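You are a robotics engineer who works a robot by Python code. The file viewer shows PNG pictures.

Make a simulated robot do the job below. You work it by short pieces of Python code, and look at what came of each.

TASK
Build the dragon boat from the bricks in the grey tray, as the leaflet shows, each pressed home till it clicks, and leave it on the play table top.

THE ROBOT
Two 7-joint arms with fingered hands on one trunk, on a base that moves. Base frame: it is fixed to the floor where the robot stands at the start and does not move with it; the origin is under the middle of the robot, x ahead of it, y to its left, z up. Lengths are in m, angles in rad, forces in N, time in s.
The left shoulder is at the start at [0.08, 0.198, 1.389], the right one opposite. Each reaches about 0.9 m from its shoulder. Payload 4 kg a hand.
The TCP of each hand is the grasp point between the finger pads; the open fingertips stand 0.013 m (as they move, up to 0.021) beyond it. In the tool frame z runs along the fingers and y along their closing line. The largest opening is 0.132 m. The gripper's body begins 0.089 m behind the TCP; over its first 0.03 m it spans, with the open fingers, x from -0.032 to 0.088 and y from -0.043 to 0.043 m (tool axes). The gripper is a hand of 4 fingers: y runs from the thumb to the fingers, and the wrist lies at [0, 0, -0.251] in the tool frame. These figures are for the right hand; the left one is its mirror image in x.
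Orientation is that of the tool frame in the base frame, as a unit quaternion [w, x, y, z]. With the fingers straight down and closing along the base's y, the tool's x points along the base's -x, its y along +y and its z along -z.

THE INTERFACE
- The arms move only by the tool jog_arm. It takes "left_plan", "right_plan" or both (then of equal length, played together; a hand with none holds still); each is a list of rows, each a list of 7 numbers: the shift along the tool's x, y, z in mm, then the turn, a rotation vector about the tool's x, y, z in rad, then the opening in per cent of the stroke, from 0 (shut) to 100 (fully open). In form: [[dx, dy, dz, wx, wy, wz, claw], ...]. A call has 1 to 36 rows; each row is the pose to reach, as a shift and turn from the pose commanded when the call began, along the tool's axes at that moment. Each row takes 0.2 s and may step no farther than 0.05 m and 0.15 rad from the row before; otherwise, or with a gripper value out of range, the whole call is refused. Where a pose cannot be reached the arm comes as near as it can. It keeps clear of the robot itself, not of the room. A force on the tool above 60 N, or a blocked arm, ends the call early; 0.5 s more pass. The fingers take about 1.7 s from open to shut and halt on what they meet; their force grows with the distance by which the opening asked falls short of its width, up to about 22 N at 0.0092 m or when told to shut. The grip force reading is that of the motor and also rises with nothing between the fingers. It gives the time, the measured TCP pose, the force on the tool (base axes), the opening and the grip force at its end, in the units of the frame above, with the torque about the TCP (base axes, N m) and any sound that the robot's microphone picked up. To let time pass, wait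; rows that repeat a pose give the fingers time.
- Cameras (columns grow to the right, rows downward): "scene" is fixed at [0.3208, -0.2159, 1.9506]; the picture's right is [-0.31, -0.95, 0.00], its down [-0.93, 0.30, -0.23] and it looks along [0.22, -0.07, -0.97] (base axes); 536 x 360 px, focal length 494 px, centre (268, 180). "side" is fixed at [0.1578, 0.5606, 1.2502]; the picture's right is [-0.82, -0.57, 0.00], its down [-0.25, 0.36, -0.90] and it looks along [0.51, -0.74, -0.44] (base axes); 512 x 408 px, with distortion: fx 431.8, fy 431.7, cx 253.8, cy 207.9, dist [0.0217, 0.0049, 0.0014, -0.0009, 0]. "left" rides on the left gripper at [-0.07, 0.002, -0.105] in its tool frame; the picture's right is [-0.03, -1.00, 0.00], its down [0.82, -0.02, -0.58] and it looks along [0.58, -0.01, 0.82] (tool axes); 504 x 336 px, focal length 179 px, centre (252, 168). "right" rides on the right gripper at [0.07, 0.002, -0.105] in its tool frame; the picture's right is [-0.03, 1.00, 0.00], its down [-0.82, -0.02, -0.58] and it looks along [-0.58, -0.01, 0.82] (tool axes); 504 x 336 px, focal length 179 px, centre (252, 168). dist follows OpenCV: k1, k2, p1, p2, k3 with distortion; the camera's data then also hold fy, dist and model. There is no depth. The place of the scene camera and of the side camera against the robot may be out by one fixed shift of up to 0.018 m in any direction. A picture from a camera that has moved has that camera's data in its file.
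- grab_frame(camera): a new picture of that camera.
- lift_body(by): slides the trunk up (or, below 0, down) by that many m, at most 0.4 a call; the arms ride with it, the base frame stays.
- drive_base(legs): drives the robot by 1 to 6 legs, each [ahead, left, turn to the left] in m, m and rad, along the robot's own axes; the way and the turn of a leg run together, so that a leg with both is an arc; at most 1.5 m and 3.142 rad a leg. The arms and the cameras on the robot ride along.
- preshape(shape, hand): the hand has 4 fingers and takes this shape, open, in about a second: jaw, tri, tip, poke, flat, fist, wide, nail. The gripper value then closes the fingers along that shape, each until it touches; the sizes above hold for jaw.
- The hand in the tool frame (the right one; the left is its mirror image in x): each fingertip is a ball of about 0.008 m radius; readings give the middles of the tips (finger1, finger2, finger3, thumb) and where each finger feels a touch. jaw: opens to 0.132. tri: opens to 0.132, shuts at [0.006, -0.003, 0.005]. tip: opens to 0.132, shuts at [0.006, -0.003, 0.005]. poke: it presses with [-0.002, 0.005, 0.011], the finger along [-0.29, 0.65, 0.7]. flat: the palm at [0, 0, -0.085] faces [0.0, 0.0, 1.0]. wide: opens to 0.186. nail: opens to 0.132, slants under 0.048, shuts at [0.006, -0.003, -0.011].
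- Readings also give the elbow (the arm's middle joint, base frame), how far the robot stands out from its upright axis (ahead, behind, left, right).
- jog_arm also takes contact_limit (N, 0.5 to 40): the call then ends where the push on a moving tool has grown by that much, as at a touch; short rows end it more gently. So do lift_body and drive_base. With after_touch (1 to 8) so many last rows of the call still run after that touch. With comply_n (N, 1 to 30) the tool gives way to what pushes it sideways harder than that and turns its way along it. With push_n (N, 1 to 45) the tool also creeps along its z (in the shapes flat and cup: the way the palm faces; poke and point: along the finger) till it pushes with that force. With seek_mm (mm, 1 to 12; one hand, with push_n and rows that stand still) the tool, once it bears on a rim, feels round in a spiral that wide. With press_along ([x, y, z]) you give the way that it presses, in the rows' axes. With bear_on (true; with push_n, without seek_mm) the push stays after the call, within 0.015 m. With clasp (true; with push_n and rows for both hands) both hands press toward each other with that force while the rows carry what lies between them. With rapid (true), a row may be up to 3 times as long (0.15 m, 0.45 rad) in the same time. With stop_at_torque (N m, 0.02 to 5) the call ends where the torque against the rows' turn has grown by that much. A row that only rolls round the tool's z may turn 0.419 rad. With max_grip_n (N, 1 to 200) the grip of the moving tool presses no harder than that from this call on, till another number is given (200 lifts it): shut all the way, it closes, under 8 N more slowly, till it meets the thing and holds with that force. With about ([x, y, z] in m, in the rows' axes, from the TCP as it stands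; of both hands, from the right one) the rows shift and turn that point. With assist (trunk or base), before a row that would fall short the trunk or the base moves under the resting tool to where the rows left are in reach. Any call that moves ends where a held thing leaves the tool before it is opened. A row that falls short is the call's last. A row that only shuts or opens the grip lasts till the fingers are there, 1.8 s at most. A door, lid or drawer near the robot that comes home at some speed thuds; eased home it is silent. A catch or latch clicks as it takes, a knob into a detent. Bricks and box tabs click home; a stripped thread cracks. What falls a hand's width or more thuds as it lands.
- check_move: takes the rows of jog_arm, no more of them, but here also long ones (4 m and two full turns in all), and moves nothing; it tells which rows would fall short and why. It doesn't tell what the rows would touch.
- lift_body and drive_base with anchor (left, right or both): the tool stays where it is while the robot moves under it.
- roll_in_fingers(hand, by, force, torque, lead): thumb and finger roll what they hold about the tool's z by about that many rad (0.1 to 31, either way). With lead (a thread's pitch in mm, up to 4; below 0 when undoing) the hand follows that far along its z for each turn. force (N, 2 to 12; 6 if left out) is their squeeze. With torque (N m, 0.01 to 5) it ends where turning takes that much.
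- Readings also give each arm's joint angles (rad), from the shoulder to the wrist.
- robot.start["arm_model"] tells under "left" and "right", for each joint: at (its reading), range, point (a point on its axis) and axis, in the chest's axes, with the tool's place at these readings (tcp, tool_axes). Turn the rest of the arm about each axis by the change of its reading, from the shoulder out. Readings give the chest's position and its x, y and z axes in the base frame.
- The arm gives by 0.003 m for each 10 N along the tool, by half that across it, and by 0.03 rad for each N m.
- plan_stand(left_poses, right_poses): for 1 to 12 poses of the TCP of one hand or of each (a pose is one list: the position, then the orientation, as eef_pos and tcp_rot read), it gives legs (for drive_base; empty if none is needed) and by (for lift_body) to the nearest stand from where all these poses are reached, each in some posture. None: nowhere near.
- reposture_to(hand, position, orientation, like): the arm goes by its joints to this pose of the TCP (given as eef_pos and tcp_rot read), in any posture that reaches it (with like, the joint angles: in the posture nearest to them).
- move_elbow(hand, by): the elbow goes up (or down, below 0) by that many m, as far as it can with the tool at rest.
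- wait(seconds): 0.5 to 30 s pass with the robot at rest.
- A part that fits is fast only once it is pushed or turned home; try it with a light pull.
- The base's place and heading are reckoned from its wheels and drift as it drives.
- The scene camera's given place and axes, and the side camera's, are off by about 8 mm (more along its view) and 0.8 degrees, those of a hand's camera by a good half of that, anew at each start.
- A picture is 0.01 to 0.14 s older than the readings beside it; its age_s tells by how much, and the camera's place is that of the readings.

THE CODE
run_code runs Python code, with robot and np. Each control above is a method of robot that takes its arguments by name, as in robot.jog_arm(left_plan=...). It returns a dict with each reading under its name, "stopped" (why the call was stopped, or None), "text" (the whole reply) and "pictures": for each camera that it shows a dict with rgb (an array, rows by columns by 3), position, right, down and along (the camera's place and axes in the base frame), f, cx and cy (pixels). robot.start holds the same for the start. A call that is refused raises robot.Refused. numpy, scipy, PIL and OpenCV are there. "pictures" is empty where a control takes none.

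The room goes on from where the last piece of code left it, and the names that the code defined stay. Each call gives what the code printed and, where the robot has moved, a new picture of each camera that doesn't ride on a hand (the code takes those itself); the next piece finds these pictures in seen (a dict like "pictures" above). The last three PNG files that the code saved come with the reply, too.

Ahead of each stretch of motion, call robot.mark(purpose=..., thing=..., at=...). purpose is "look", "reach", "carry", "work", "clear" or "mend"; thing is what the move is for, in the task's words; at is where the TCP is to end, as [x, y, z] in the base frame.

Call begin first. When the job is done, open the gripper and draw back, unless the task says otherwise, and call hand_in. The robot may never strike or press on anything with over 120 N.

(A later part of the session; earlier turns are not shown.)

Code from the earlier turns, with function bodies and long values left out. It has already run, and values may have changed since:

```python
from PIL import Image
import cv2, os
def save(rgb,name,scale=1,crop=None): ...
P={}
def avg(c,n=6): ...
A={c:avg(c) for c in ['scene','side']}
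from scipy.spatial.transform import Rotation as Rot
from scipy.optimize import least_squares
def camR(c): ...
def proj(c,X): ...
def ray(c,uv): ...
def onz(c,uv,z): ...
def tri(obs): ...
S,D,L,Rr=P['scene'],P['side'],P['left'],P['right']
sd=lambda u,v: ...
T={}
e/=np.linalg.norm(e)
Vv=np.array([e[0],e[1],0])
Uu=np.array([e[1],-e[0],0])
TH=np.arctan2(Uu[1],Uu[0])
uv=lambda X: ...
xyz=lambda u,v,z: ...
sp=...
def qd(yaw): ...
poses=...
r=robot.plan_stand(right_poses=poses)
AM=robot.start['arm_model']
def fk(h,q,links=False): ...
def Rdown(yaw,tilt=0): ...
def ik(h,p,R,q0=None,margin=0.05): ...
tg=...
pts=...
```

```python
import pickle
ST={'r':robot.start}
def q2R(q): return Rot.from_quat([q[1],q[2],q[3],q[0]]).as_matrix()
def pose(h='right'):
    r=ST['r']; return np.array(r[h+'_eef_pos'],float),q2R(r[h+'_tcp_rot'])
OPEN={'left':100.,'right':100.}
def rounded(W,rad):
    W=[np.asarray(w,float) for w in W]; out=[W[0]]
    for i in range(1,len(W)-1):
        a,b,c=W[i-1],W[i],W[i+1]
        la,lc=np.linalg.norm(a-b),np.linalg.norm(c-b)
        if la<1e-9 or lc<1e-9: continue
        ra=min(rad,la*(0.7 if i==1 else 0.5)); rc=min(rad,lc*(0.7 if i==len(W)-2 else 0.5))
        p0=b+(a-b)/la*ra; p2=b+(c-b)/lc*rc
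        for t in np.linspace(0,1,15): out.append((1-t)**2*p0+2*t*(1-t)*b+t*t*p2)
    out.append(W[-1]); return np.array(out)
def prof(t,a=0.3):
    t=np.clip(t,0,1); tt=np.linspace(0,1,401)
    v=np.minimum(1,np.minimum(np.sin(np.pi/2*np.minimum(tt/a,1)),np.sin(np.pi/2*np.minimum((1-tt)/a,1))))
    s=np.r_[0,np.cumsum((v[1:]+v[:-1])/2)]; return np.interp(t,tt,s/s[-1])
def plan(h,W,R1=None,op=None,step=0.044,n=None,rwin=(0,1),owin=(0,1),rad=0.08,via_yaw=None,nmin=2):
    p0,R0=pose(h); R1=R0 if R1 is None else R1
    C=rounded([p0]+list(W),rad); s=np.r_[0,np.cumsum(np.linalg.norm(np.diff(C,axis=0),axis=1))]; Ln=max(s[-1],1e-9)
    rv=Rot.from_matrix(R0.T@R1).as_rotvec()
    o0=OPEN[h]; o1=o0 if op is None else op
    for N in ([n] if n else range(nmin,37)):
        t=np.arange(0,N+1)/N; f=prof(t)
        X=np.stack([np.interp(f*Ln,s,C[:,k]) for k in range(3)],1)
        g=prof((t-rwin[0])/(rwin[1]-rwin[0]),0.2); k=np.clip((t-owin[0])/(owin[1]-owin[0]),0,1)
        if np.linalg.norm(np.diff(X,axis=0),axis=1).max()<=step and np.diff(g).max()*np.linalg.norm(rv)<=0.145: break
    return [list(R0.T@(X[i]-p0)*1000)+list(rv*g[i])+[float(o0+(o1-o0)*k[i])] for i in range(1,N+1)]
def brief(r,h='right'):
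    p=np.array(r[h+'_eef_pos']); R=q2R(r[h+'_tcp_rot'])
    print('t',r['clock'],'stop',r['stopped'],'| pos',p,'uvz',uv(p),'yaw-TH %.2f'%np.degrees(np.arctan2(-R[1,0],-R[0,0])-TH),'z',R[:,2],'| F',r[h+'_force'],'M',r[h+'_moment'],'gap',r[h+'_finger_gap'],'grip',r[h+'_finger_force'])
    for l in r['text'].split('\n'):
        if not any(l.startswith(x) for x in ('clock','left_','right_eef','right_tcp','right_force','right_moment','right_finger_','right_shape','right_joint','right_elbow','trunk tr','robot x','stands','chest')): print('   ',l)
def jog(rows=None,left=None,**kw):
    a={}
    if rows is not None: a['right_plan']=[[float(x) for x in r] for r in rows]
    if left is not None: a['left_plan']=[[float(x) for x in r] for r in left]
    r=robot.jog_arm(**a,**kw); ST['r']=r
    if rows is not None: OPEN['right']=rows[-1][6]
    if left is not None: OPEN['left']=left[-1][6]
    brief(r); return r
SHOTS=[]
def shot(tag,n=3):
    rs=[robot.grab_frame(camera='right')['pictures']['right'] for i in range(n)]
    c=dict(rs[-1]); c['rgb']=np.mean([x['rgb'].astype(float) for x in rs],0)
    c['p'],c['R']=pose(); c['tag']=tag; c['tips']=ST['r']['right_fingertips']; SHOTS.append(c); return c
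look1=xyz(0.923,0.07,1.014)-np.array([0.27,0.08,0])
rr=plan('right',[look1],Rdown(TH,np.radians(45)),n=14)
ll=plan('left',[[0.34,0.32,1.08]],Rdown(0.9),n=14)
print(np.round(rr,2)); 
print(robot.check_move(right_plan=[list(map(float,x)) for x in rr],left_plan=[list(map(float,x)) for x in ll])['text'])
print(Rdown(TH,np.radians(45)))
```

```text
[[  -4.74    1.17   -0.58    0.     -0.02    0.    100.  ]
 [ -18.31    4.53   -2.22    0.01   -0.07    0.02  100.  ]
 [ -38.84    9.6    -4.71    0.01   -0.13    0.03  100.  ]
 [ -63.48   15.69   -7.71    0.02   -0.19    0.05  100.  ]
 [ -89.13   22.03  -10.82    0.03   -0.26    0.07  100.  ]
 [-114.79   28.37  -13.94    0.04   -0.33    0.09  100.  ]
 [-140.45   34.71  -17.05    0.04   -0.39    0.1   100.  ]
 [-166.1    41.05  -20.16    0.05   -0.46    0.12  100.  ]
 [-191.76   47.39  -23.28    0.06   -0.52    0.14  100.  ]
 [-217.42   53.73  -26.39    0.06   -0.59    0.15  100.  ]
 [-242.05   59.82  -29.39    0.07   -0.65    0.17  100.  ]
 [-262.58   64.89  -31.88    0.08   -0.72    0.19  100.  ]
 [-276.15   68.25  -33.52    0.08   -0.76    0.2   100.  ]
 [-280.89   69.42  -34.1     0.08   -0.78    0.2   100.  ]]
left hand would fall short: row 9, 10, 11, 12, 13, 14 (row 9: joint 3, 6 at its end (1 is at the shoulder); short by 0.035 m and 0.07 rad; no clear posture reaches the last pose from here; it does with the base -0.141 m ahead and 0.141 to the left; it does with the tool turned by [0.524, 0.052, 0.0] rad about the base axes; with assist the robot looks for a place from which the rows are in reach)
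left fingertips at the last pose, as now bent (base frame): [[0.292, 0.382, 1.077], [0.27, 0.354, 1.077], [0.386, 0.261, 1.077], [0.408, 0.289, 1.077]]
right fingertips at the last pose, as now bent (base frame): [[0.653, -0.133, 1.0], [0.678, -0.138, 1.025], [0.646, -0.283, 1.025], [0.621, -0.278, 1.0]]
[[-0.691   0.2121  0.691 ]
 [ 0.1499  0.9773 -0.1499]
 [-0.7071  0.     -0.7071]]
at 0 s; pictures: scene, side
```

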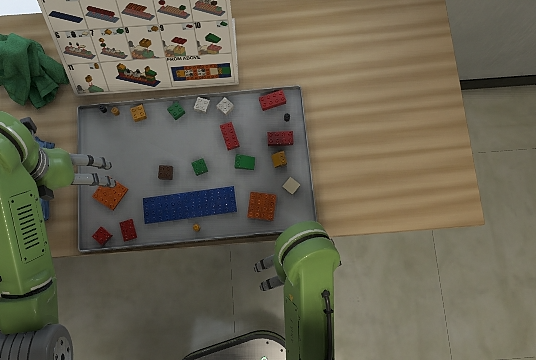

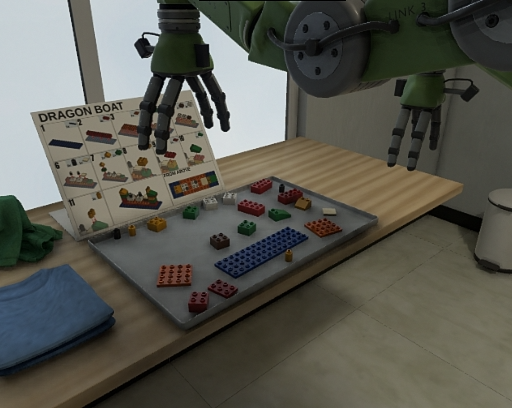

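```python
A['left']=avg('left'); shot('start')
ok=False
for tgt in ([0.37,0.38,1.02],[0.40,0.38,1.02],[0.42,0.38,1.01]):
    ll=plan('left',[tgt],Rdown(0.9),n=14)
    t=robot.check_move(right_plan=[list(map(float,x)) for x in rr],left_plan=[list(map(float,x)) for x in ll])['text']; print(t)
    if 'fall short' not in t or 'no row' in t.lower(): ok=True; break
if ok:
    robot.mark(purpose='look',thing='leaflet',at=[float(x) for x in xyz(0.923,0.07,0.894)])
    jog(rr,ll)
    c=shot('pre-drive'); save(c['rgb'][::-1,::-1],'a.png',3)
```

```text
left 2.1283565221386773
every row is in reach
left fingertips at the last pose, as now bent (base frame): [[0.322, 0.442, 1.017], [0.3, 0.414, 1.017], [0.416, 0.321, 1.017], [0.438, 0.35, 1.017]]
right fingertips at the last pose, as now bent (base frame): [[0.653, -0.133, 1.0], [0.678, -0.138, 1.025], [0.646, -0.283, 1.025], [0.621, -0.278, 1.0]]
t 3.9 stop None | pos [ 0.6459 -0.2076  1.018 ] uvz [ 0.6752 -0.0659  1.018 ] yaw-TH -0.14 z [ 0.6895 -0.1531 -0.7079] | F [0.8, 0.2, -0.2] M [0.02, 0.02, 0.0] gap 0.1319 grip 0.1
    right_fingertips: [[0.0175, 0.0739, 0.0047], [-0.0179, 0.0743, 0.0042], [-0.0179, -0.0737, 0.0051], [0.0179, -0.0738, 0.005]]
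    left joints allow a turn about the tool's z of: [0.698, -5.411]
    right joints allow a turn about the tool's z of: [1.571, -4.538]
at 4 s; pictures: scene, side, a.png
```

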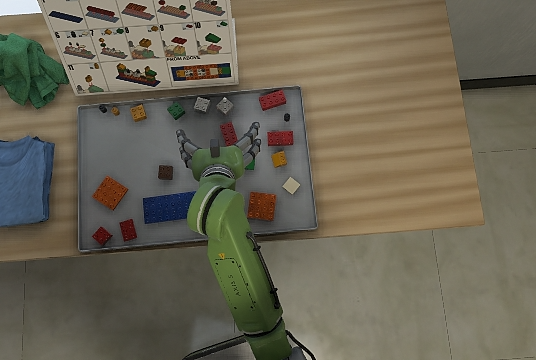

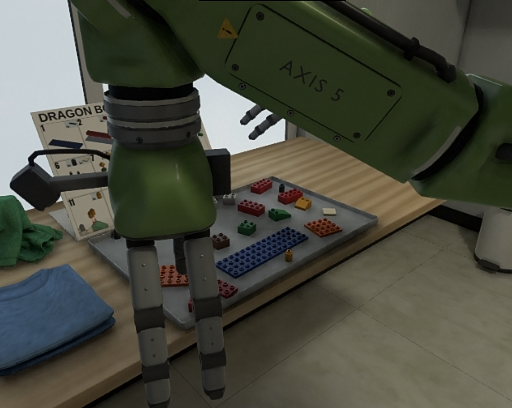

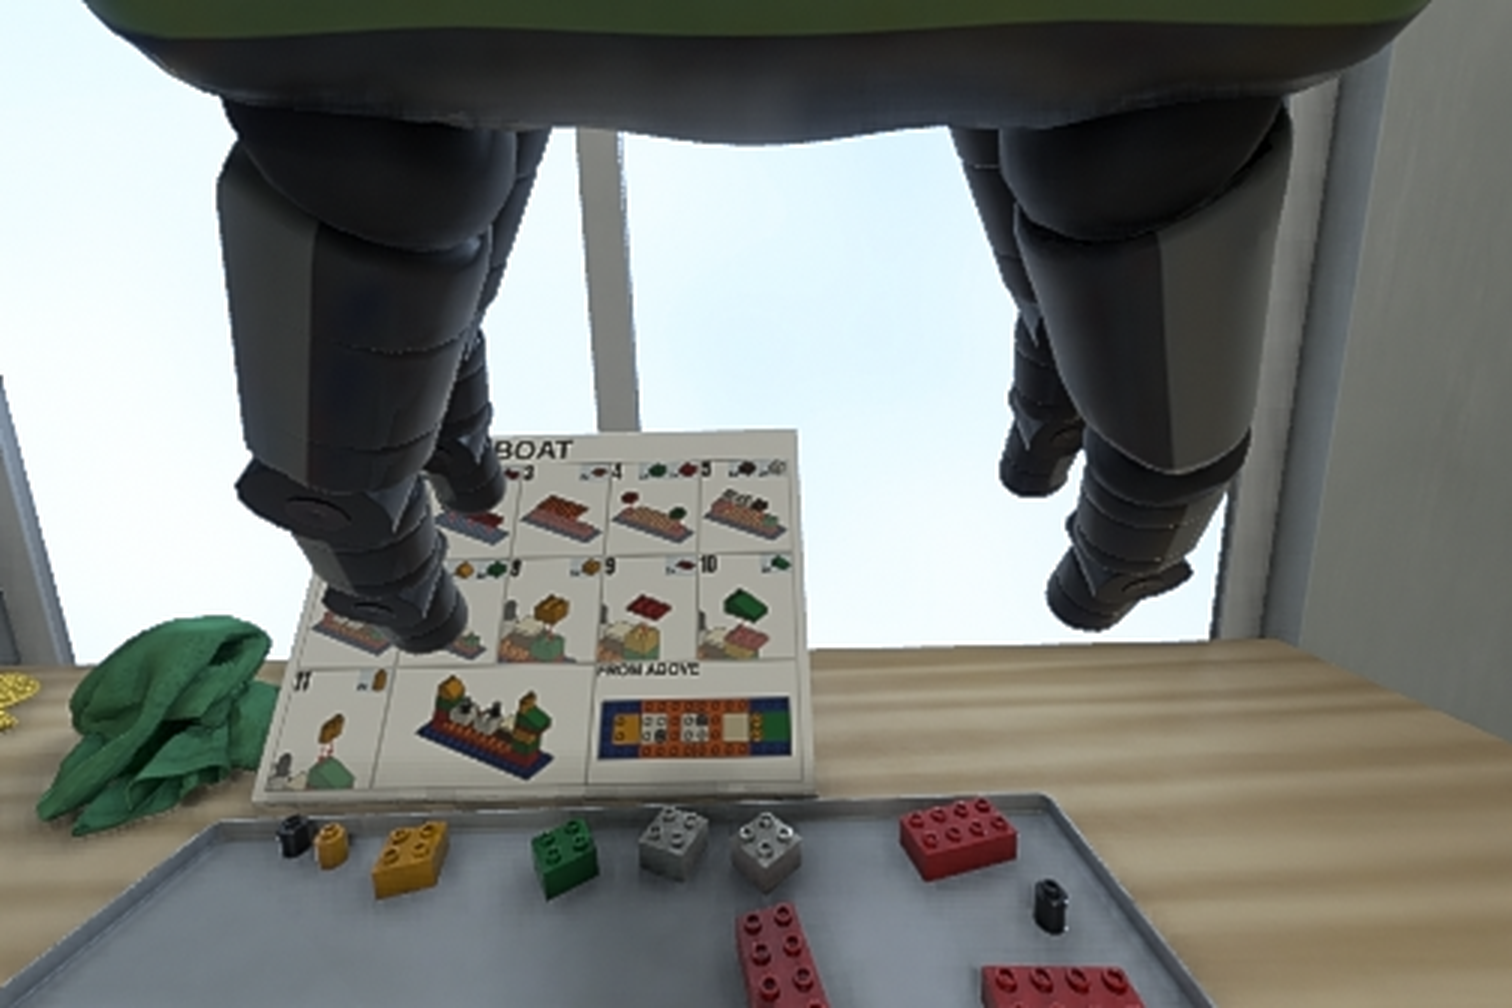

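```python
A['scene1']=avg('scene')
robot.mark(purpose='look',thing='leaflet',at=[float(x) for x in xyz(0.923,0.07,1.018)])
r=robot.drive_base(legs=[[0.27,0.08,0.0]]); ST['r']=r; print(r['text'])
c=shot('look1',6); save(c['rgb'][::-1,::-1],'a.png',3)
```

```text
scene 0.6748323096761665
clock: 6.7
left_eef_pos: [0.643, 0.4578, 1.0218]
left_tcp_rot: [0.0, -0.43, 0.903, 0.001]
left_force: [-0.1, 0.0, 0.1]
left_moment: [0.03, 0.01, -0.01]
left_finger_gap: 0.1317
left_finger_force: 0.1
left_shape: jaw
left_fingertips: [[-0.0179, 0.0735, 0.0052], [0.0179, 0.0732, 0.0042], [0.0179, -0.0738, 0.0055], [-0.0181, -0.0745, 0.0055]]
left_joint angles: [0.569, -0.579, 1.396, 1.244, 1.864, 2.841, -2.522]
left_elbow: [0.3979, 0.3034, 1.1625]
right_eef_pos: [0.913, -0.1338, 1.0159]
right_tcp_rot: [0.38, 0.102, 0.918, -0.042]
right_force: [-0.1, -0.4, 0.7]
right_moment: [-0.02, -0.01, 0.0]
right_finger_gap: 0.1319
right_finger_force: 0.0
right_shape: jaw
right_fingertips: [[0.0175, 0.0739, 0.0047], [-0.0179, 0.0743, 0.0042], [-0.0179, -0.0737, 0.0051], [0.0179, -0.0738, 0.005]]
right_joint angles: [-0.07, 0.0, 0.435, 1.616, 2.484, 1.536, 1.384]
right_elbow: [0.4514, -0.1104, 1.0884]
trunk travel left (down, up): [-0.801, 0.039]
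robot x, y, heading: [0.271, 0.0768, -0.006]
stands out: [0.69, 0.275, 0.464, 0.294]
chest position: [0.273, 0.0796, 1.3922]
chest axes: [[1.0, -0.0072, -0.0026], [0.0072, 1.0, -0.0007], [0.0026, 0.0007, 1.0]]
at 7 s; pictures: scene, side, a.png
```

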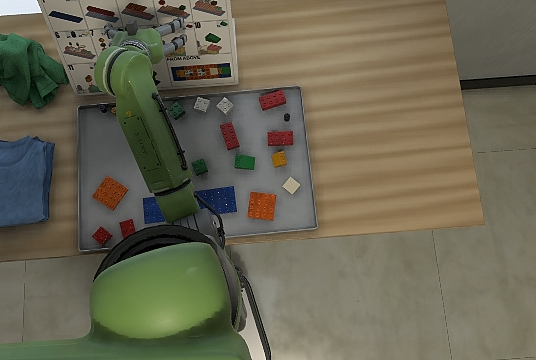

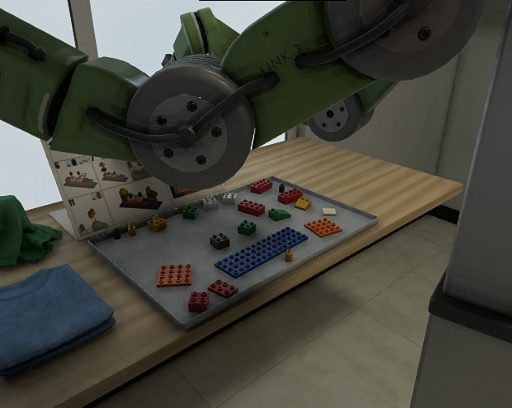

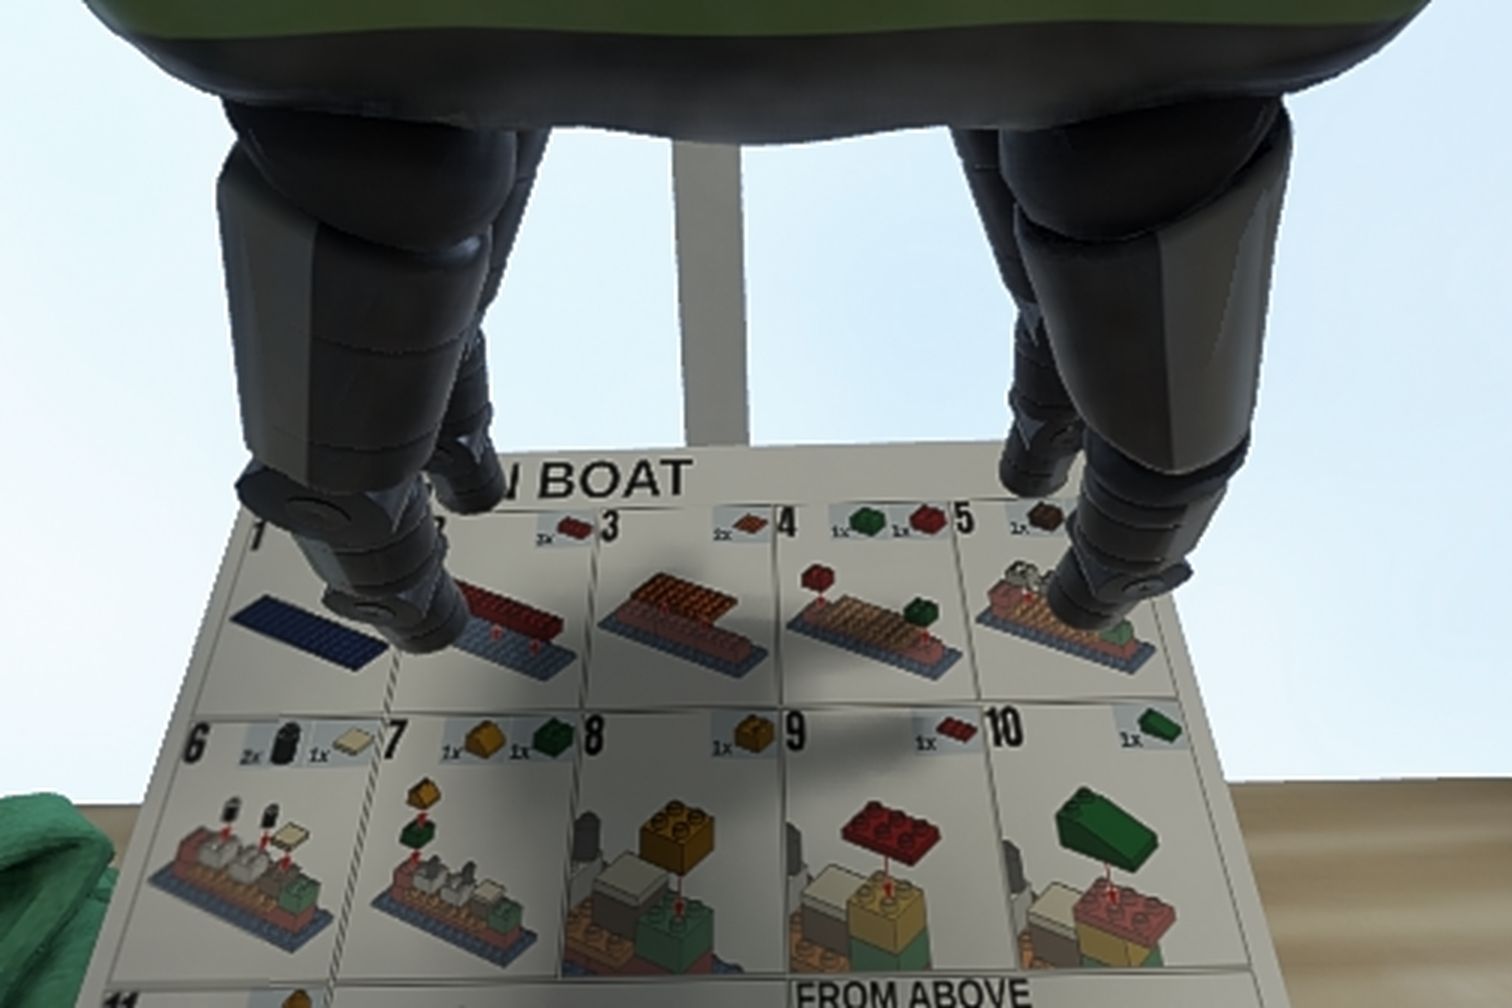

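```python
fl=lambda u,v,s=3:(504-u/s,336-v/s)
c0,c1=SHOTS[1],SHOTS[2]
Q=[]
for a,b in [((604,555),(783,705)),((698,553),(981,701)),((594,663),(785,979)),((804,660),(1251,972)),((611,462),(775,507))]:
    X,e=tri([(c0,fl(*a)),(c1,fl(*b))]); Q.append(uv(X)); print(uv(X),e)
Q=np.array(Q); co=np.polyfit(Q[:,2],Q[:,0],1); print(co)
p,R=pose()
for t in ST['r']['right_fingertips']:
    x=uv(p+R@np.array(t))-[0,0,0.12]; print(x,(np.polyval(co,x[2])-x[0])/np.hypot(1,co[0])-0.008)
im=c1['rgb'][::-1,::-1]
save(np.clip(im*1.5,0,255),'a.png',7,(180,160,400,240))
save(np.clip(im*1.5,0,255),'b.png',8,(40,232,230,330))
```

```text
[0.989  0.0555 0.9269] [array([-0.7,  0.7]), array([ 1.3, -1.8])]
[ 0.9885 -0.0221  0.9268] [array([-0.3,  0.6]), array([ 0.6, -1.4])]
[0.9508 0.0584 0.8488] [array([-0.7,  0.5]), array([ 1.5, -1.6])]
[ 0.9509 -0.1056  0.8455] [array([ 0. , -0.1]), array([-0.1,  0.2])]
[1.021  0.0545 1.0003] [array([-0. ,  0.2]), array([ 0.1, -0.4])]
[0.461  0.5607]
[0.9121 0.1368 0.8802] 0.04139982722793752
[0.9368 0.137  0.9056] 0.02959815787125885
[ 0.9363 -0.011   0.9049] 0.0297323174744112
[ 0.9109 -0.0109  0.8797] 0.042233429380360774
at 7 s; pictures: a.png, b.png
```

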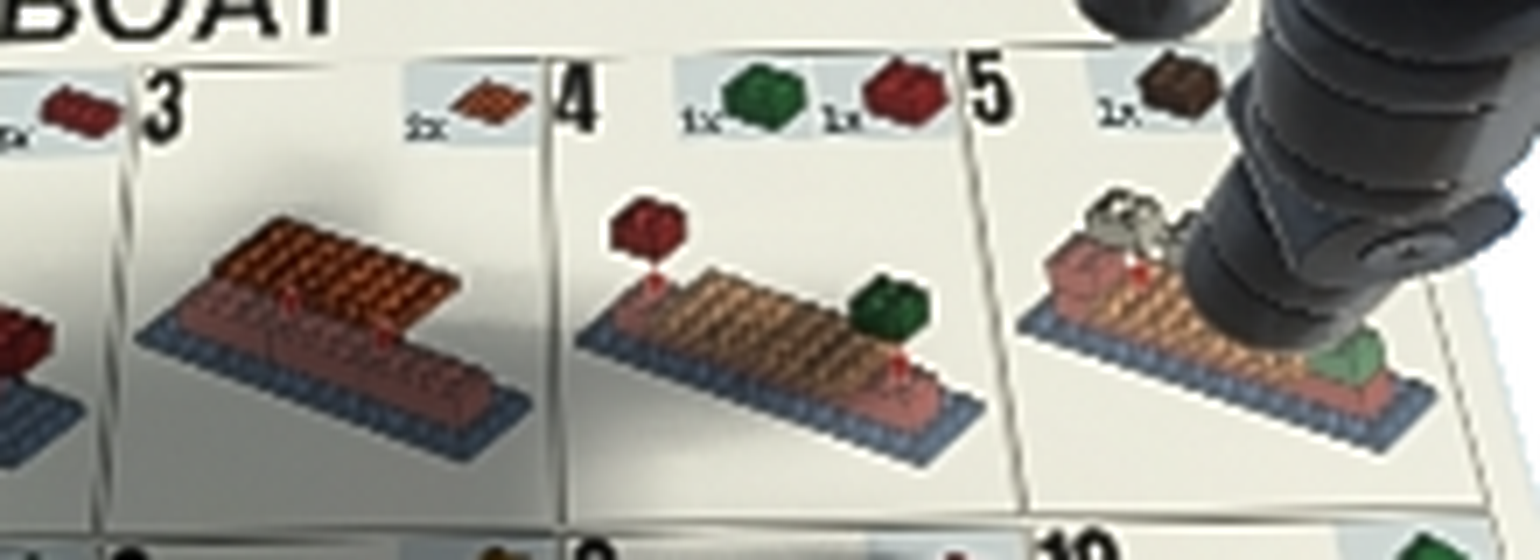

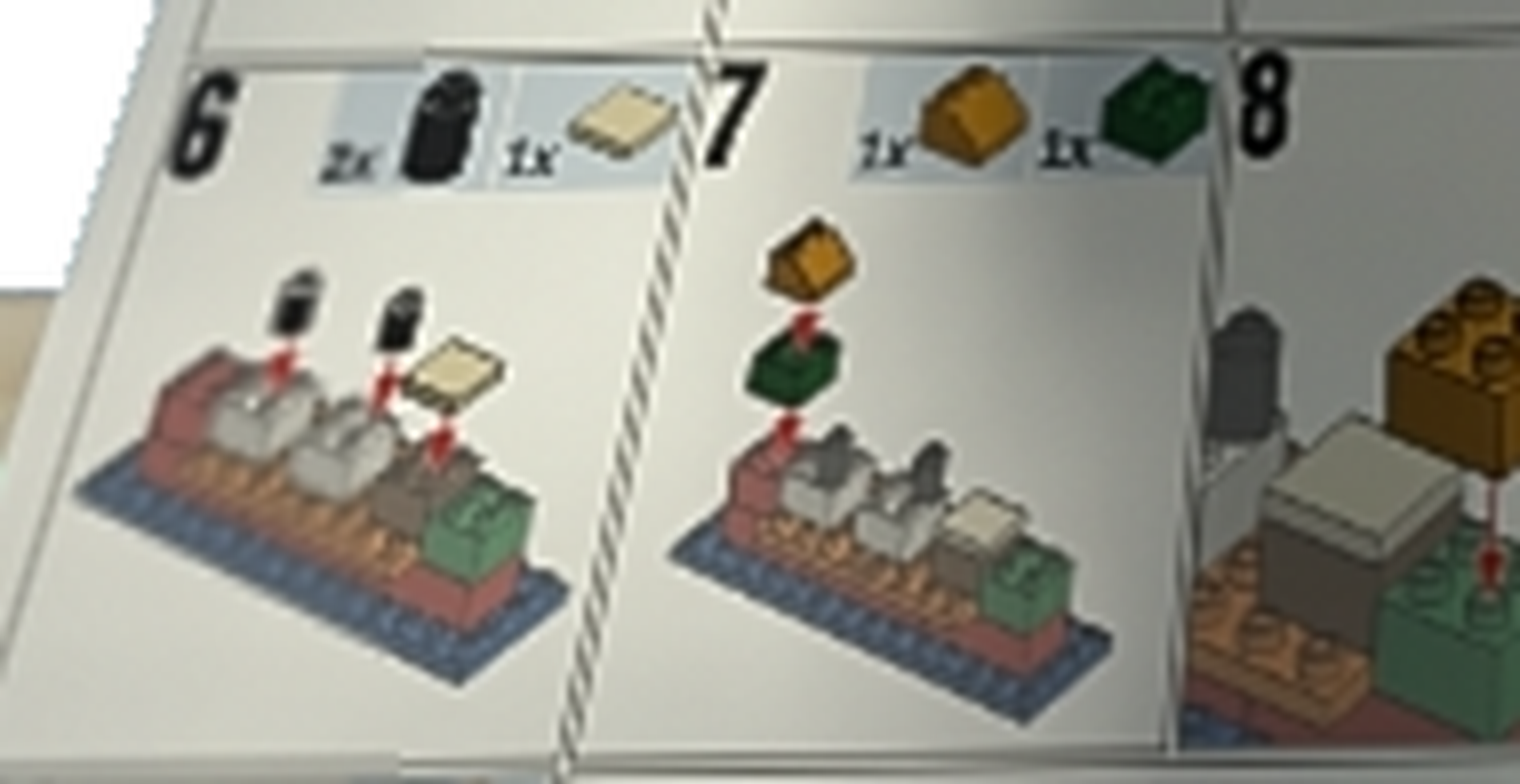

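```python
robot.mark(purpose='look',thing='leaflet',at=[float(x) for x in xyz(0.923,0.07,0.896)])
r=robot.lift_body(by=-0.12); ST['r']=r; print(r['text'])
c=shot('look2',6); im=c['rgb'][::-1,::-1]; save(im,'a.png',3)
```

```text
clock: 8.7
left_eef_pos: [0.643, 0.4573, 0.9004]
left_tcp_rot: [0.001, -0.43, 0.903, 0.0]
left_force: [-0.3, 0.2, 0.2]
left_moment: [0.0, 0.01, 0.03]
left_finger_gap: 0.1317
left_finger_force: 0.1
left_shape: jaw
left_fingertips: [[-0.0179, 0.0735, 0.0052], [0.0179, 0.0732, 0.0042], [0.0179, -0.0738, 0.0055], [-0.0181, -0.0745, 0.0055]]
left_joint angles: [0.567, -0.574, 1.382, 1.253, 1.866, 2.841, -2.52]
left_elbow: [0.3988, 0.3023, 1.0417]
right_eef_pos: [0.9134, -0.1332, 0.8958]
right_tcp_rot: [0.38, 0.102, 0.918, -0.042]
right_force: [0.4, -1.2, 0.4]
right_moment: [-0.01, 0.01, 0.01]
right_finger_gap: 0.1319
right_finger_force: 0.0
right_shape: jaw
right_fingertips: [[0.0175, 0.0739, 0.0047], [-0.0179, 0.0743, 0.0042], [-0.0179, -0.0737, 0.0051], [0.0179, -0.0738, 0.005]]
right_joint angles: [-0.07, 0.007, 0.421, 1.62, 2.485, 1.532, 1.386]
right_elbow: [0.451, -0.1137, 0.969]
trunk travel left (down, up): [-0.681, 0.159]
robot x, y, heading: [0.2709, 0.0767, -0.006]
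stands out: [0.69, 0.275, 0.463, 0.294]
chest position: [0.271, 0.0785, 1.2729]
chest axes: [[1.0, -0.0072, -0.0016], [0.0072, 1.0, -0.0003], [0.0016, 0.0003, 1.0]]
at 9 s; pictures: scene, side, a.png
```

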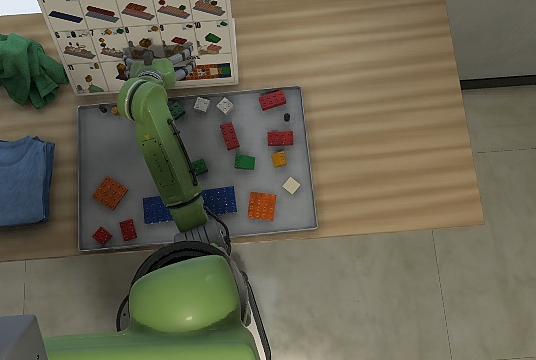

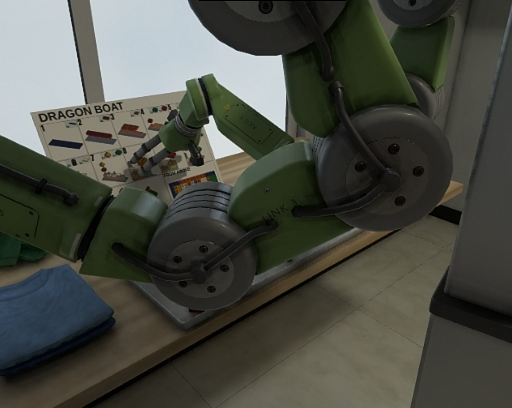

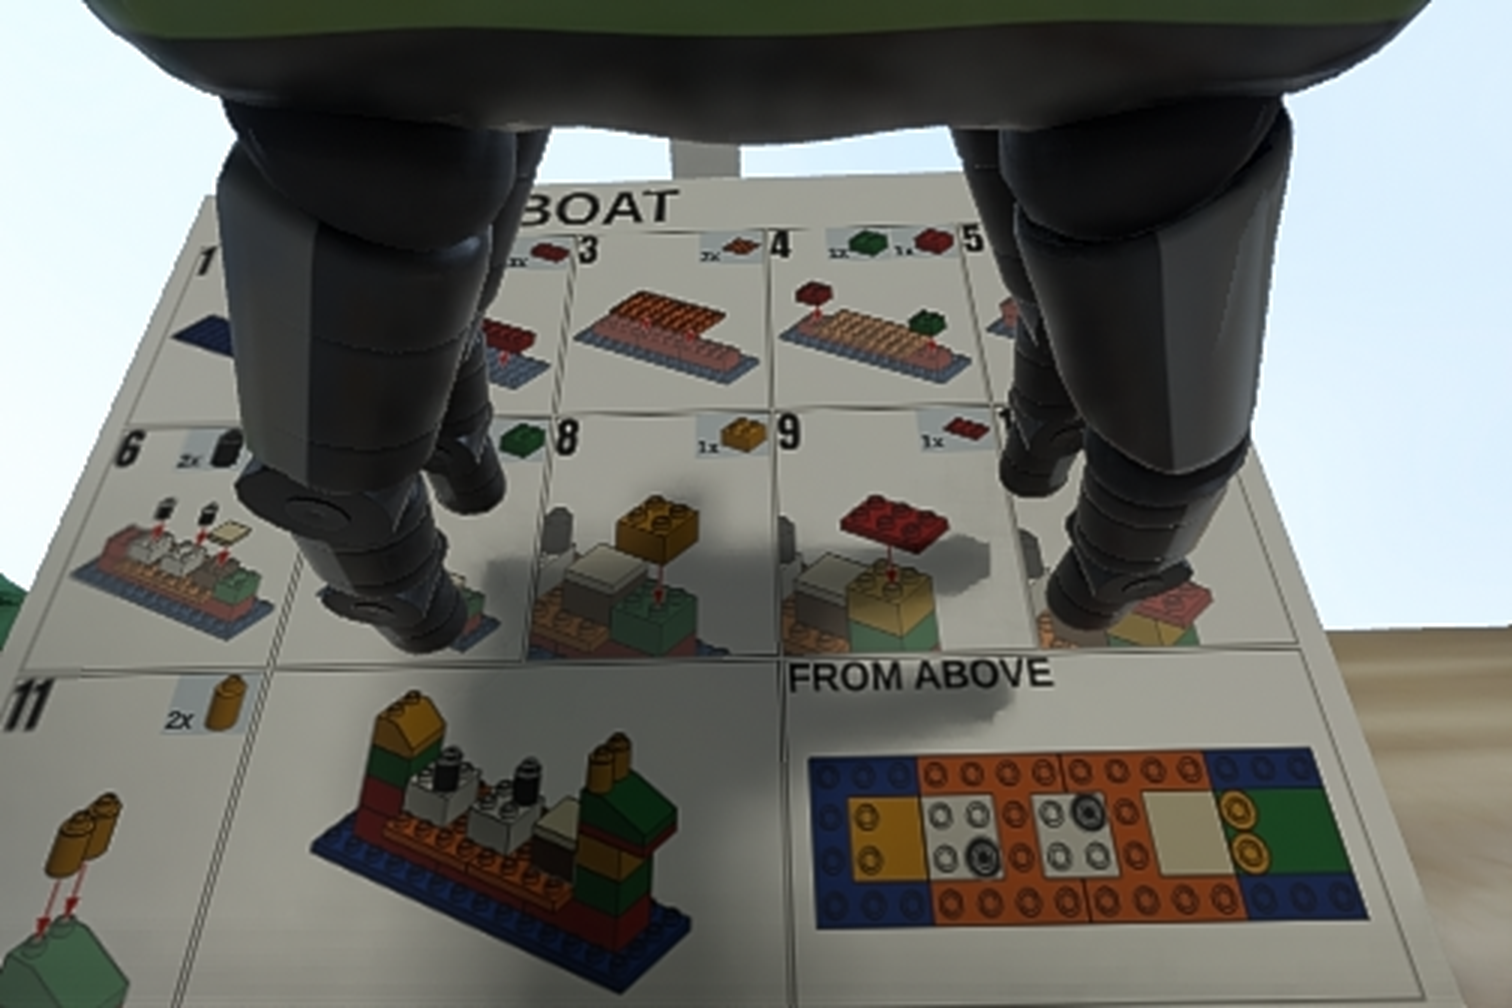

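```python
def chk(rows):
    t=robot.check_move(right_plan=[list(map(float,x)) for x in rows])['text']
    if 'every row is in reach' not in t: print(t); return False
    return True
pc=lambda mm:float(np.clip(mm/132*100,0,100))
def mark(p,t,at): robot.mark(purpose=p,thing=t,at=[round(float(x),4) for x in at])
tg=xyz(0.592,0.055,0.85)
rows=plan('right',[tg],Rdown(TH+np.pi/2+np.radians(2)),op=pc(86))
print(len(rows))
if chk(rows):
    mark('reach','blue plate',xyz(0.592,0.06,0.773))
    jog(rows); print(ST['r']['right_joint angles'],ST['r']['right_elbow'])
    c=shot('hover blue',4); save(c['rgb'][::-1,::-1],'a.png',3)
```

```text
15
t 12.8 stop None | pos [ 0.5913 -0.0723  0.8497] uvz [0.5932 0.0547 0.8497] yaw-TH 92.10 z [-0.0031 -0.0026 -1.    ] | F [-0.2, -0.1, -0.3] M [0.05, -0.01, -0.01] gap 0.0845 grip 0.0
    right_fingertips: [[0.0179, 0.0497, 0.0048], [-0.0179, 0.0495, 0.0047], [-0.0186, -0.0498, 0.0047], [0.0178, -0.051, 0.0058]]
    right joints allow a turn about the tool's z of: [3.84, -2.443]
[-0.201, -0.866, 1.143, 1.702, 2.058, 2.62, -0.709] [0.3026, -0.1263, 1.0103]
at 13 s; pictures: scene, side, a.png
```

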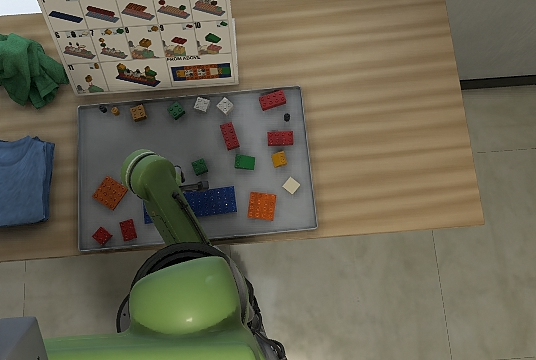

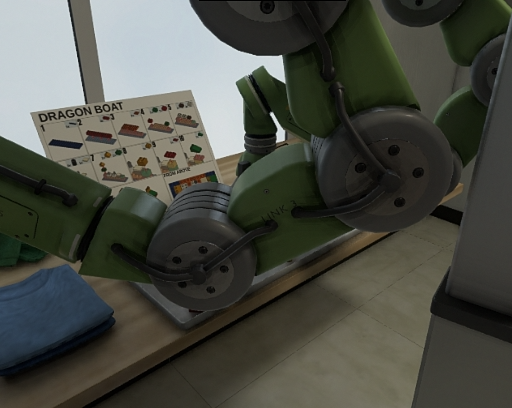

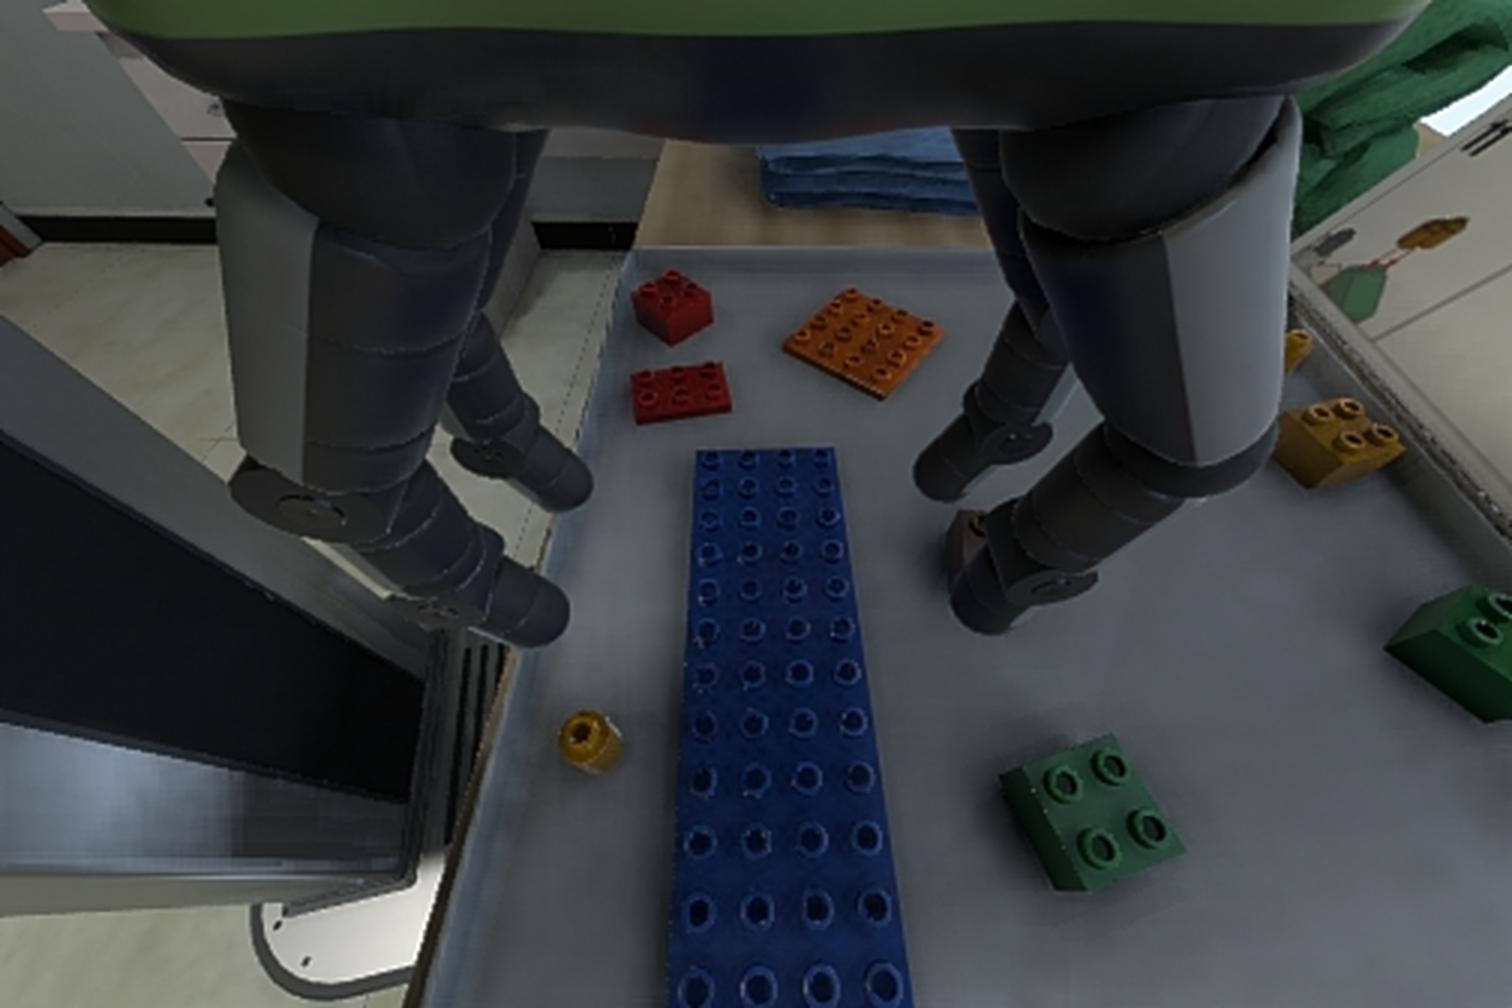

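```python
lib=r'''
from scipy.spatial import ConvexHull
from scipy.ndimage import map_coordinates, gaussian_filter
G=dict(p=0.016,gap=0.0001,hb=0.0192,hp=0.0064,sr=0.0047,sh=0.0040,lip=0.0034,rr=0.0079)
class Solid:
    def __init__(s,V,F,smooth=False,stud=False):
        s.V=np.array(V,float); s.F=F; s.stud=stud; c=s.V.mean(0); N=[]; d=[]
        for f in F:
            n=np.cross(s.V[f[1]]-s.V[f[0]],s.V[f[2]]-s.V[f[1]]); n/=np.linalg.norm(n)
            if n@(s.V[f[0]]-c)<0: n=-n
            N.append(n); d.append(n@s.V[f[0]])
        s.N=np.array(N); s.d=np.array(d); E={}
        for i,f in enumerate(F):
            for a,b in zip(f,f[1:]+f[:1]): E.setdefault((min(a,b),max(a,b)),[]).append(i)
        s.E=[(a,b,fs[0],fs[1],s.N[fs[0]]@s.N[fs[1]]>0.95 and smooth) for (a,b),fs in E.items()]
        s.c=c; s.rad=np.linalg.norm(s.V-c,axis=1).max()
def prism(lo,hi,**k):
    n=len(lo); F=[list(range(n)),list(range(n,2*n))]+[[i,(i+1)%n,n+(i+1)%n,n+i] for i in range(n)]
    return Solid(list(lo)+list(hi),F,**k)
def cyl(x,y,r,z0,z1,n=24,**k):
    a=np.arange(n)*2*np.pi/n; r=r*(1+(1-np.cos(np.pi/n))*0.67)
    return prism([(x+r*np.cos(t),y+r*np.sin(t),z0) for t in a],[(x+r*np.cos(t),y+r*np.sin(t),z1) for t in a],smooth=True,**k)
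def model(kind):
    t,nx,ny=kind; p=G['p']; a=nx*p/2-G['gap']; b=ny*p/2-G['gap']; h=G['hp'] if t in('plate','tile') else G['hb']
    if t=='round': S=[cyl(0,0,G['rr'],0,h)]
    elif t=='slope':
        pr=[(-a,0),(a,0),(a,G['lip']),(-nx*p/2+p,h),(-a,h)]
        S=[prism([(x,-b,z) for x,z in pr],[(x,b,z) for x,z in pr])]
    else:
        pr=[(-a,-b),(a,-b),(a,b),(-a,b)]; S=[prism([(x,y,0) for x,y in pr],[(x,y,h) for x,y in pr])]
    if t!='tile':
        for i in range(1 if t=='slope' else nx):
            for j in range(ny): S.append(cyl((i-(nx-1)/2)*p,(j-(ny-1)/2)*p,G['sr'],h,h+G['sh'],stud=True))
    return S
KIND=dict(blue=('plate',14,4),redA=('brick',4,2),redB=('brick',4,2),redC=('brick',4,2),orangeL=('plate',4,4),orangeR=('plate',4,4),
 red22=('brick',2,2),green1=('brick',2,2),green2=('brick',2,2),brown=('brick',2,2),white1=('brick',2,2),white2=('brick',2,2),yellow=('brick',2,2),
 black1=('round',1,1),black2=('round',1,1),yround1=('round',1,1),yround2=('round',1,1),tile=('tile',2,2),yslope=('slope',2,2),gslope=('slope',3,2),redplate=('plate',3,2))
MOD={k:model(v) for k,v in KIND.items()}
def T4(R,t):
    M=np.eye(4); M[:3,:3]=R; M[:3,3]=t; return M
def Tz(x,y,z,yaw): return T4(Rot.from_euler('z',yaw).as_matrix(),[x,y,z])
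def T6(v): return T4(Rot.from_rotvec(v[3:6]).as_matrix(),v[:3])
def ap(M,X): return np.asarray(X)@M[:3,:3].T+M[:3,3]
inv=np.linalg.inv
def camT(c): return T4(camR(c).T,c['position'])
def projT(c,C,X):
    d=dict(c); d['position']=C[:3,3]; d['right'],d['down'],d['along']=C[:3,0],C[:3,1],C[:3,2]; return proj(d,X)
def hidden(X,eye,scene,eps=0.00025):
    H=np.zeros(len(X),bool)
    for k,M in scene.items():
        Mi=inv(M); x=ap(Mi,X); e=ap(Mi,eye); D=e-x; Ln=np.linalg.norm(D,axis=1); D=D/Ln[:,None]
        for s in MOD[k]:
            w=s.c-x; tt=np.maximum((w*D).sum(1),0); near=(np.linalg.norm(w-D*tt[:,None],axis=1)<s.rad)&~H
            if not near.any(): continue
            i=np.where(near)[0]; a=(s.d-eps)-x[i]@s.N.T; b=D[i]@s.N.T
            with np.errstate(divide='ignore',invalid='ignore'): t=a/b
            t0=np.where(b<0,t,0).max(1); t1=np.where(b>0,t,Ln[i,None]).min(1)
            H[i[np.maximum(t0,0)<t1]]=True
    return H
def caphide(X,eye,caps):
    H=np.zeros(len(X),bool); D=X-eye; Ln=np.linalg.norm(D,axis=1); D=D/Ln[:,None]
    for c,r in caps:
        t=D@(c-eye); d2=((c-eye)**2).sum()-t*t; H|=(d2<r*r)&(t>0)&(t-np.sqrt(np.maximum(r*r-d2,0))*0.6<Ln)
    return H
def samples(c,C,k,M,studs=False,ds=1.5):
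    eye=ap(inv(M),C[:3,3]); X=[];Tn=[];W=[]
    for s in MOD[k]:
        if s.stud and not studs: continue
        fr=s.N@eye-s.d>0
        for a,b,f,g,sm in s.E:
            if (sm and fr[f]==fr[g]) or not(fr[f] or fr[g]): continue
            A_,B_=s.V[a],s.V[b]
            if s.stud and not(A_[2]>s.c[2] and B_[2]>s.c[2]): continue
            dep=((ap(M,(A_+B_)/2)-C[:3,3])@C[:3,2])
            if dep<0.02: continue
            ln=np.linalg.norm(B_-A_); lp=np.linalg.norm(np.diff(projT(c,C,ap(M,[(A_+B_)/2,(A_+B_)/2+(B_-A_)*0.01])),axis=0))*100
            n=int(np.clip(lp/ds,1,250)); m=min(1.0/max(lp,1e-3),0.5) if ln>0.003 else 0.5
            for t in (np.linspace(m,1-m,n) if n>1 else [0.5]): X.append(A_+(B_-A_)*t); Tn.append((B_-A_)/ln); W.append(min(1,lp/ds)*(0.5 if s.stud else 1))
    return np.array(X).reshape(-1,3),np.array(Tn).reshape(-1,3),np.array(W)
def vis(c,C,k,scene,studs=False,ds=1.5,caps=None):
    M=scene[k]; X,Tn,W=samples(c,C,k,M,studs,ds)
    if len(X)==0: return X,Tn,W
    Xw=ap(M,X); q=projT(c,C,Xw); h,w=c['rgb'].shape[:2]
    ok=((Xw-C[:3,3])@C[:3,2]>0.02)&(q[:,0]>2)&(q[:,0]<w-2)&(q[:,1]>2)&(q[:,1]<h-2)
    if 'tips' in c: ok&=q[:,1]<286
    if caps is not None and len(caps): ok&=~caphide(Xw,C[:3,3],caps)
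    i=np.where(ok)[0]
    if len(i): ok[i]=~hidden(Xw[i],C[:3,3],scene)
    return X[ok],Tn[ok],W[ok]
def measure(c,C,M,X,Tn,rng):
    if 'sm' not in c: c['sm']=gaussian_filter(np.asarray(c['rgb'],float),(0.5,0.5,0))
    q=projT(c,C,ap(M,X)); t=projT(c,C,ap(M,X+Tn*1e-4))-q; t/=np.linalg.norm(t,axis=1,keepdims=True)+1e-12; n=np.stack([-t[:,1],t[:,0]],1)
    o=np.arange(-rng-1,rng+1.01,0.125); Pf=0
    for k in(-0.8,0,0.8):
        g=q[:,None]+n[:,None]*o[None,:,None]+t[:,None]*k-0.5
        Pf=Pf+np.stack([map_coordinates(c['sm'][...,j],[g[...,1],g[...,0]],order=1,mode='nearest') for j in range(3)],-1)/3
    d=Pf[:,8:]-Pf[:,:-8]; oo=o[4:-4]; lum=d.mean(-1); g=np.sqrt(lum**2+1.5*((d-lum[...,None])**2).sum(-1))
    pk=(g[:,1:-1]>=g[:,:-2])&(g[:,1:-1]>g[:,2:]); sc=np.where(pk,np.sqrt(g[:,1:-1])*np.exp(-0.5*(oo[1:-1]/(rng*0.6))**2),0)
    j=sc.argmax(1)+1; I=np.arange(len(q)); gm=g[I,j]
    wn=np.maximum(g-0.6*gm[:,None],0)*(np.abs(oo[None]-oo[j][:,None])<=1.0); off=(wn*oo).sum(1)/(wn.sum(1)+1e-9)
    w=np.clip((gm-2)/10,0,1)*(sc.max(1)>0)
    return q+n*off[:,None],n,w
def overlay(c,C,scene,name,crop=None,scale=3,keys=None,caps=None,gain=1.4,studs=True,flip=None,showcaps=False):
    im=np.clip(np.asarray(c['rgb'],float)*gain,0,255).astype(np.uint8); h,w=im.shape[:2]
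    if crop is None: crop=(0,0,w,h)
    im=np.array(Image.fromarray(im).crop(crop).resize((int((crop[2]-crop[0])*scale),int((crop[3]-crop[1])*scale)),Image.BICUBIC))
    for k in (keys or scene):
        X,Tn,W=vis(c,C,k,scene,studs,1.5,caps)
        if len(X):
            for q in (projT(c,C,ap(scene[k],X))-crop[:2])*scale-0.5: cv2.circle(im,(int(round(q[0]*8)),int(round(q[1]*8))),9 if scale>4 else 5,(0,255,255),-1,cv2.LINE_AA,3)
    if showcaps:
        for p,r in caps:
            q=(projT(c,C,p)[0]-crop[:2])*scale; cv2.circle(im,(int(q[0]),int(q[1])),int(r*c['f']/((p-C[:3,3])@C[:3,2])*scale),(255,0,255),1)
    if (('tips' in c) if flip is None else flip): im=im[::-1,::-1]
    if name: Image.fromarray(im).save(name)
    return im
'''
open('lib.py','w').write(lib); exec(lib)
# hand-eye nominal from the readings
Cs=[inv(T4(c['R'],c['p']))@camT(c) for c in SHOTS]
for M in Cs: print(M[:3,3],Rot.from_matrix(M[:3,:3]).as_rotvec())
HE0=T4(Rot.from_matrix([M[:3,:3] for M in Cs]).mean().as_matrix(),np.mean([M[:3,3] for M in Cs],0))
def backx(px,x):
    u,v=fl(*px); d=HE0[:3,:3]@np.array([(u-252)/178.9,(v-168)/178.9,1]); return HE0[:3,3]+d*(x-HE0[0,3])/d[0]
for nm,px,x in [('tip',(425,612),.018),('dip',(372,605),.027),('pip',(318,515),.029),('tipR',(1088,590),.018),('dipR',(1138,583),.027),('tip84',(533,610),.018),('dip84',(435,610),.027),('pip84',(300,508),.029),('tip84R',(988,597),.018),('dip84R',(1048,583),.027),('far tip',(560,480),-.018),('far tipR',(943,468),-.018),('far dip',(482,455),-.009),('far dipR',(1017,438),-.009),('base',(390,150),.018)]:
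    print(nm,backx(px,x))
```

```text
[ 0.0686  0.0034 -0.1056] [-0.4787 -0.4884  1.5447]
[ 0.0709  0.0018 -0.1029] [-0.4804 -0.4878  1.54  ]
[ 0.0682  0.0036 -0.1035] [-0.4754 -0.4885  1.5406]
[ 0.0675  0.0024 -0.1047] [-0.4767 -0.4911  1.5397]
[ 0.0689  0.003  -0.1039] [-0.475  -0.4883  1.5416]
tip [0.018  0.0749 0.0066]
dip [ 0.027   0.0697 -0.0164]
pip [ 0.029   0.0578 -0.0473]
tipR [ 0.018  -0.0716  0.0034]
dipR [ 0.027  -0.0661 -0.018 ]
tip84 [0.018  0.0512 0.0069]
dip84 [ 0.027   0.0599 -0.0137]
pip84 [ 0.029   0.059  -0.0489]
tip84R [ 0.018  -0.0502  0.0058]
dip84R [ 0.027  -0.0496 -0.0189]
far tip [-0.018   0.0516  0.0062]
far tipR [-0.018  -0.0479  0.0044]
far dip [-0.009   0.0607 -0.0146]
far dipR [-0.009  -0.0561 -0.0167]
base [ 0.018   0.0322 -0.0846]
at 13 s; pictures: none, as the robot has not moved
```

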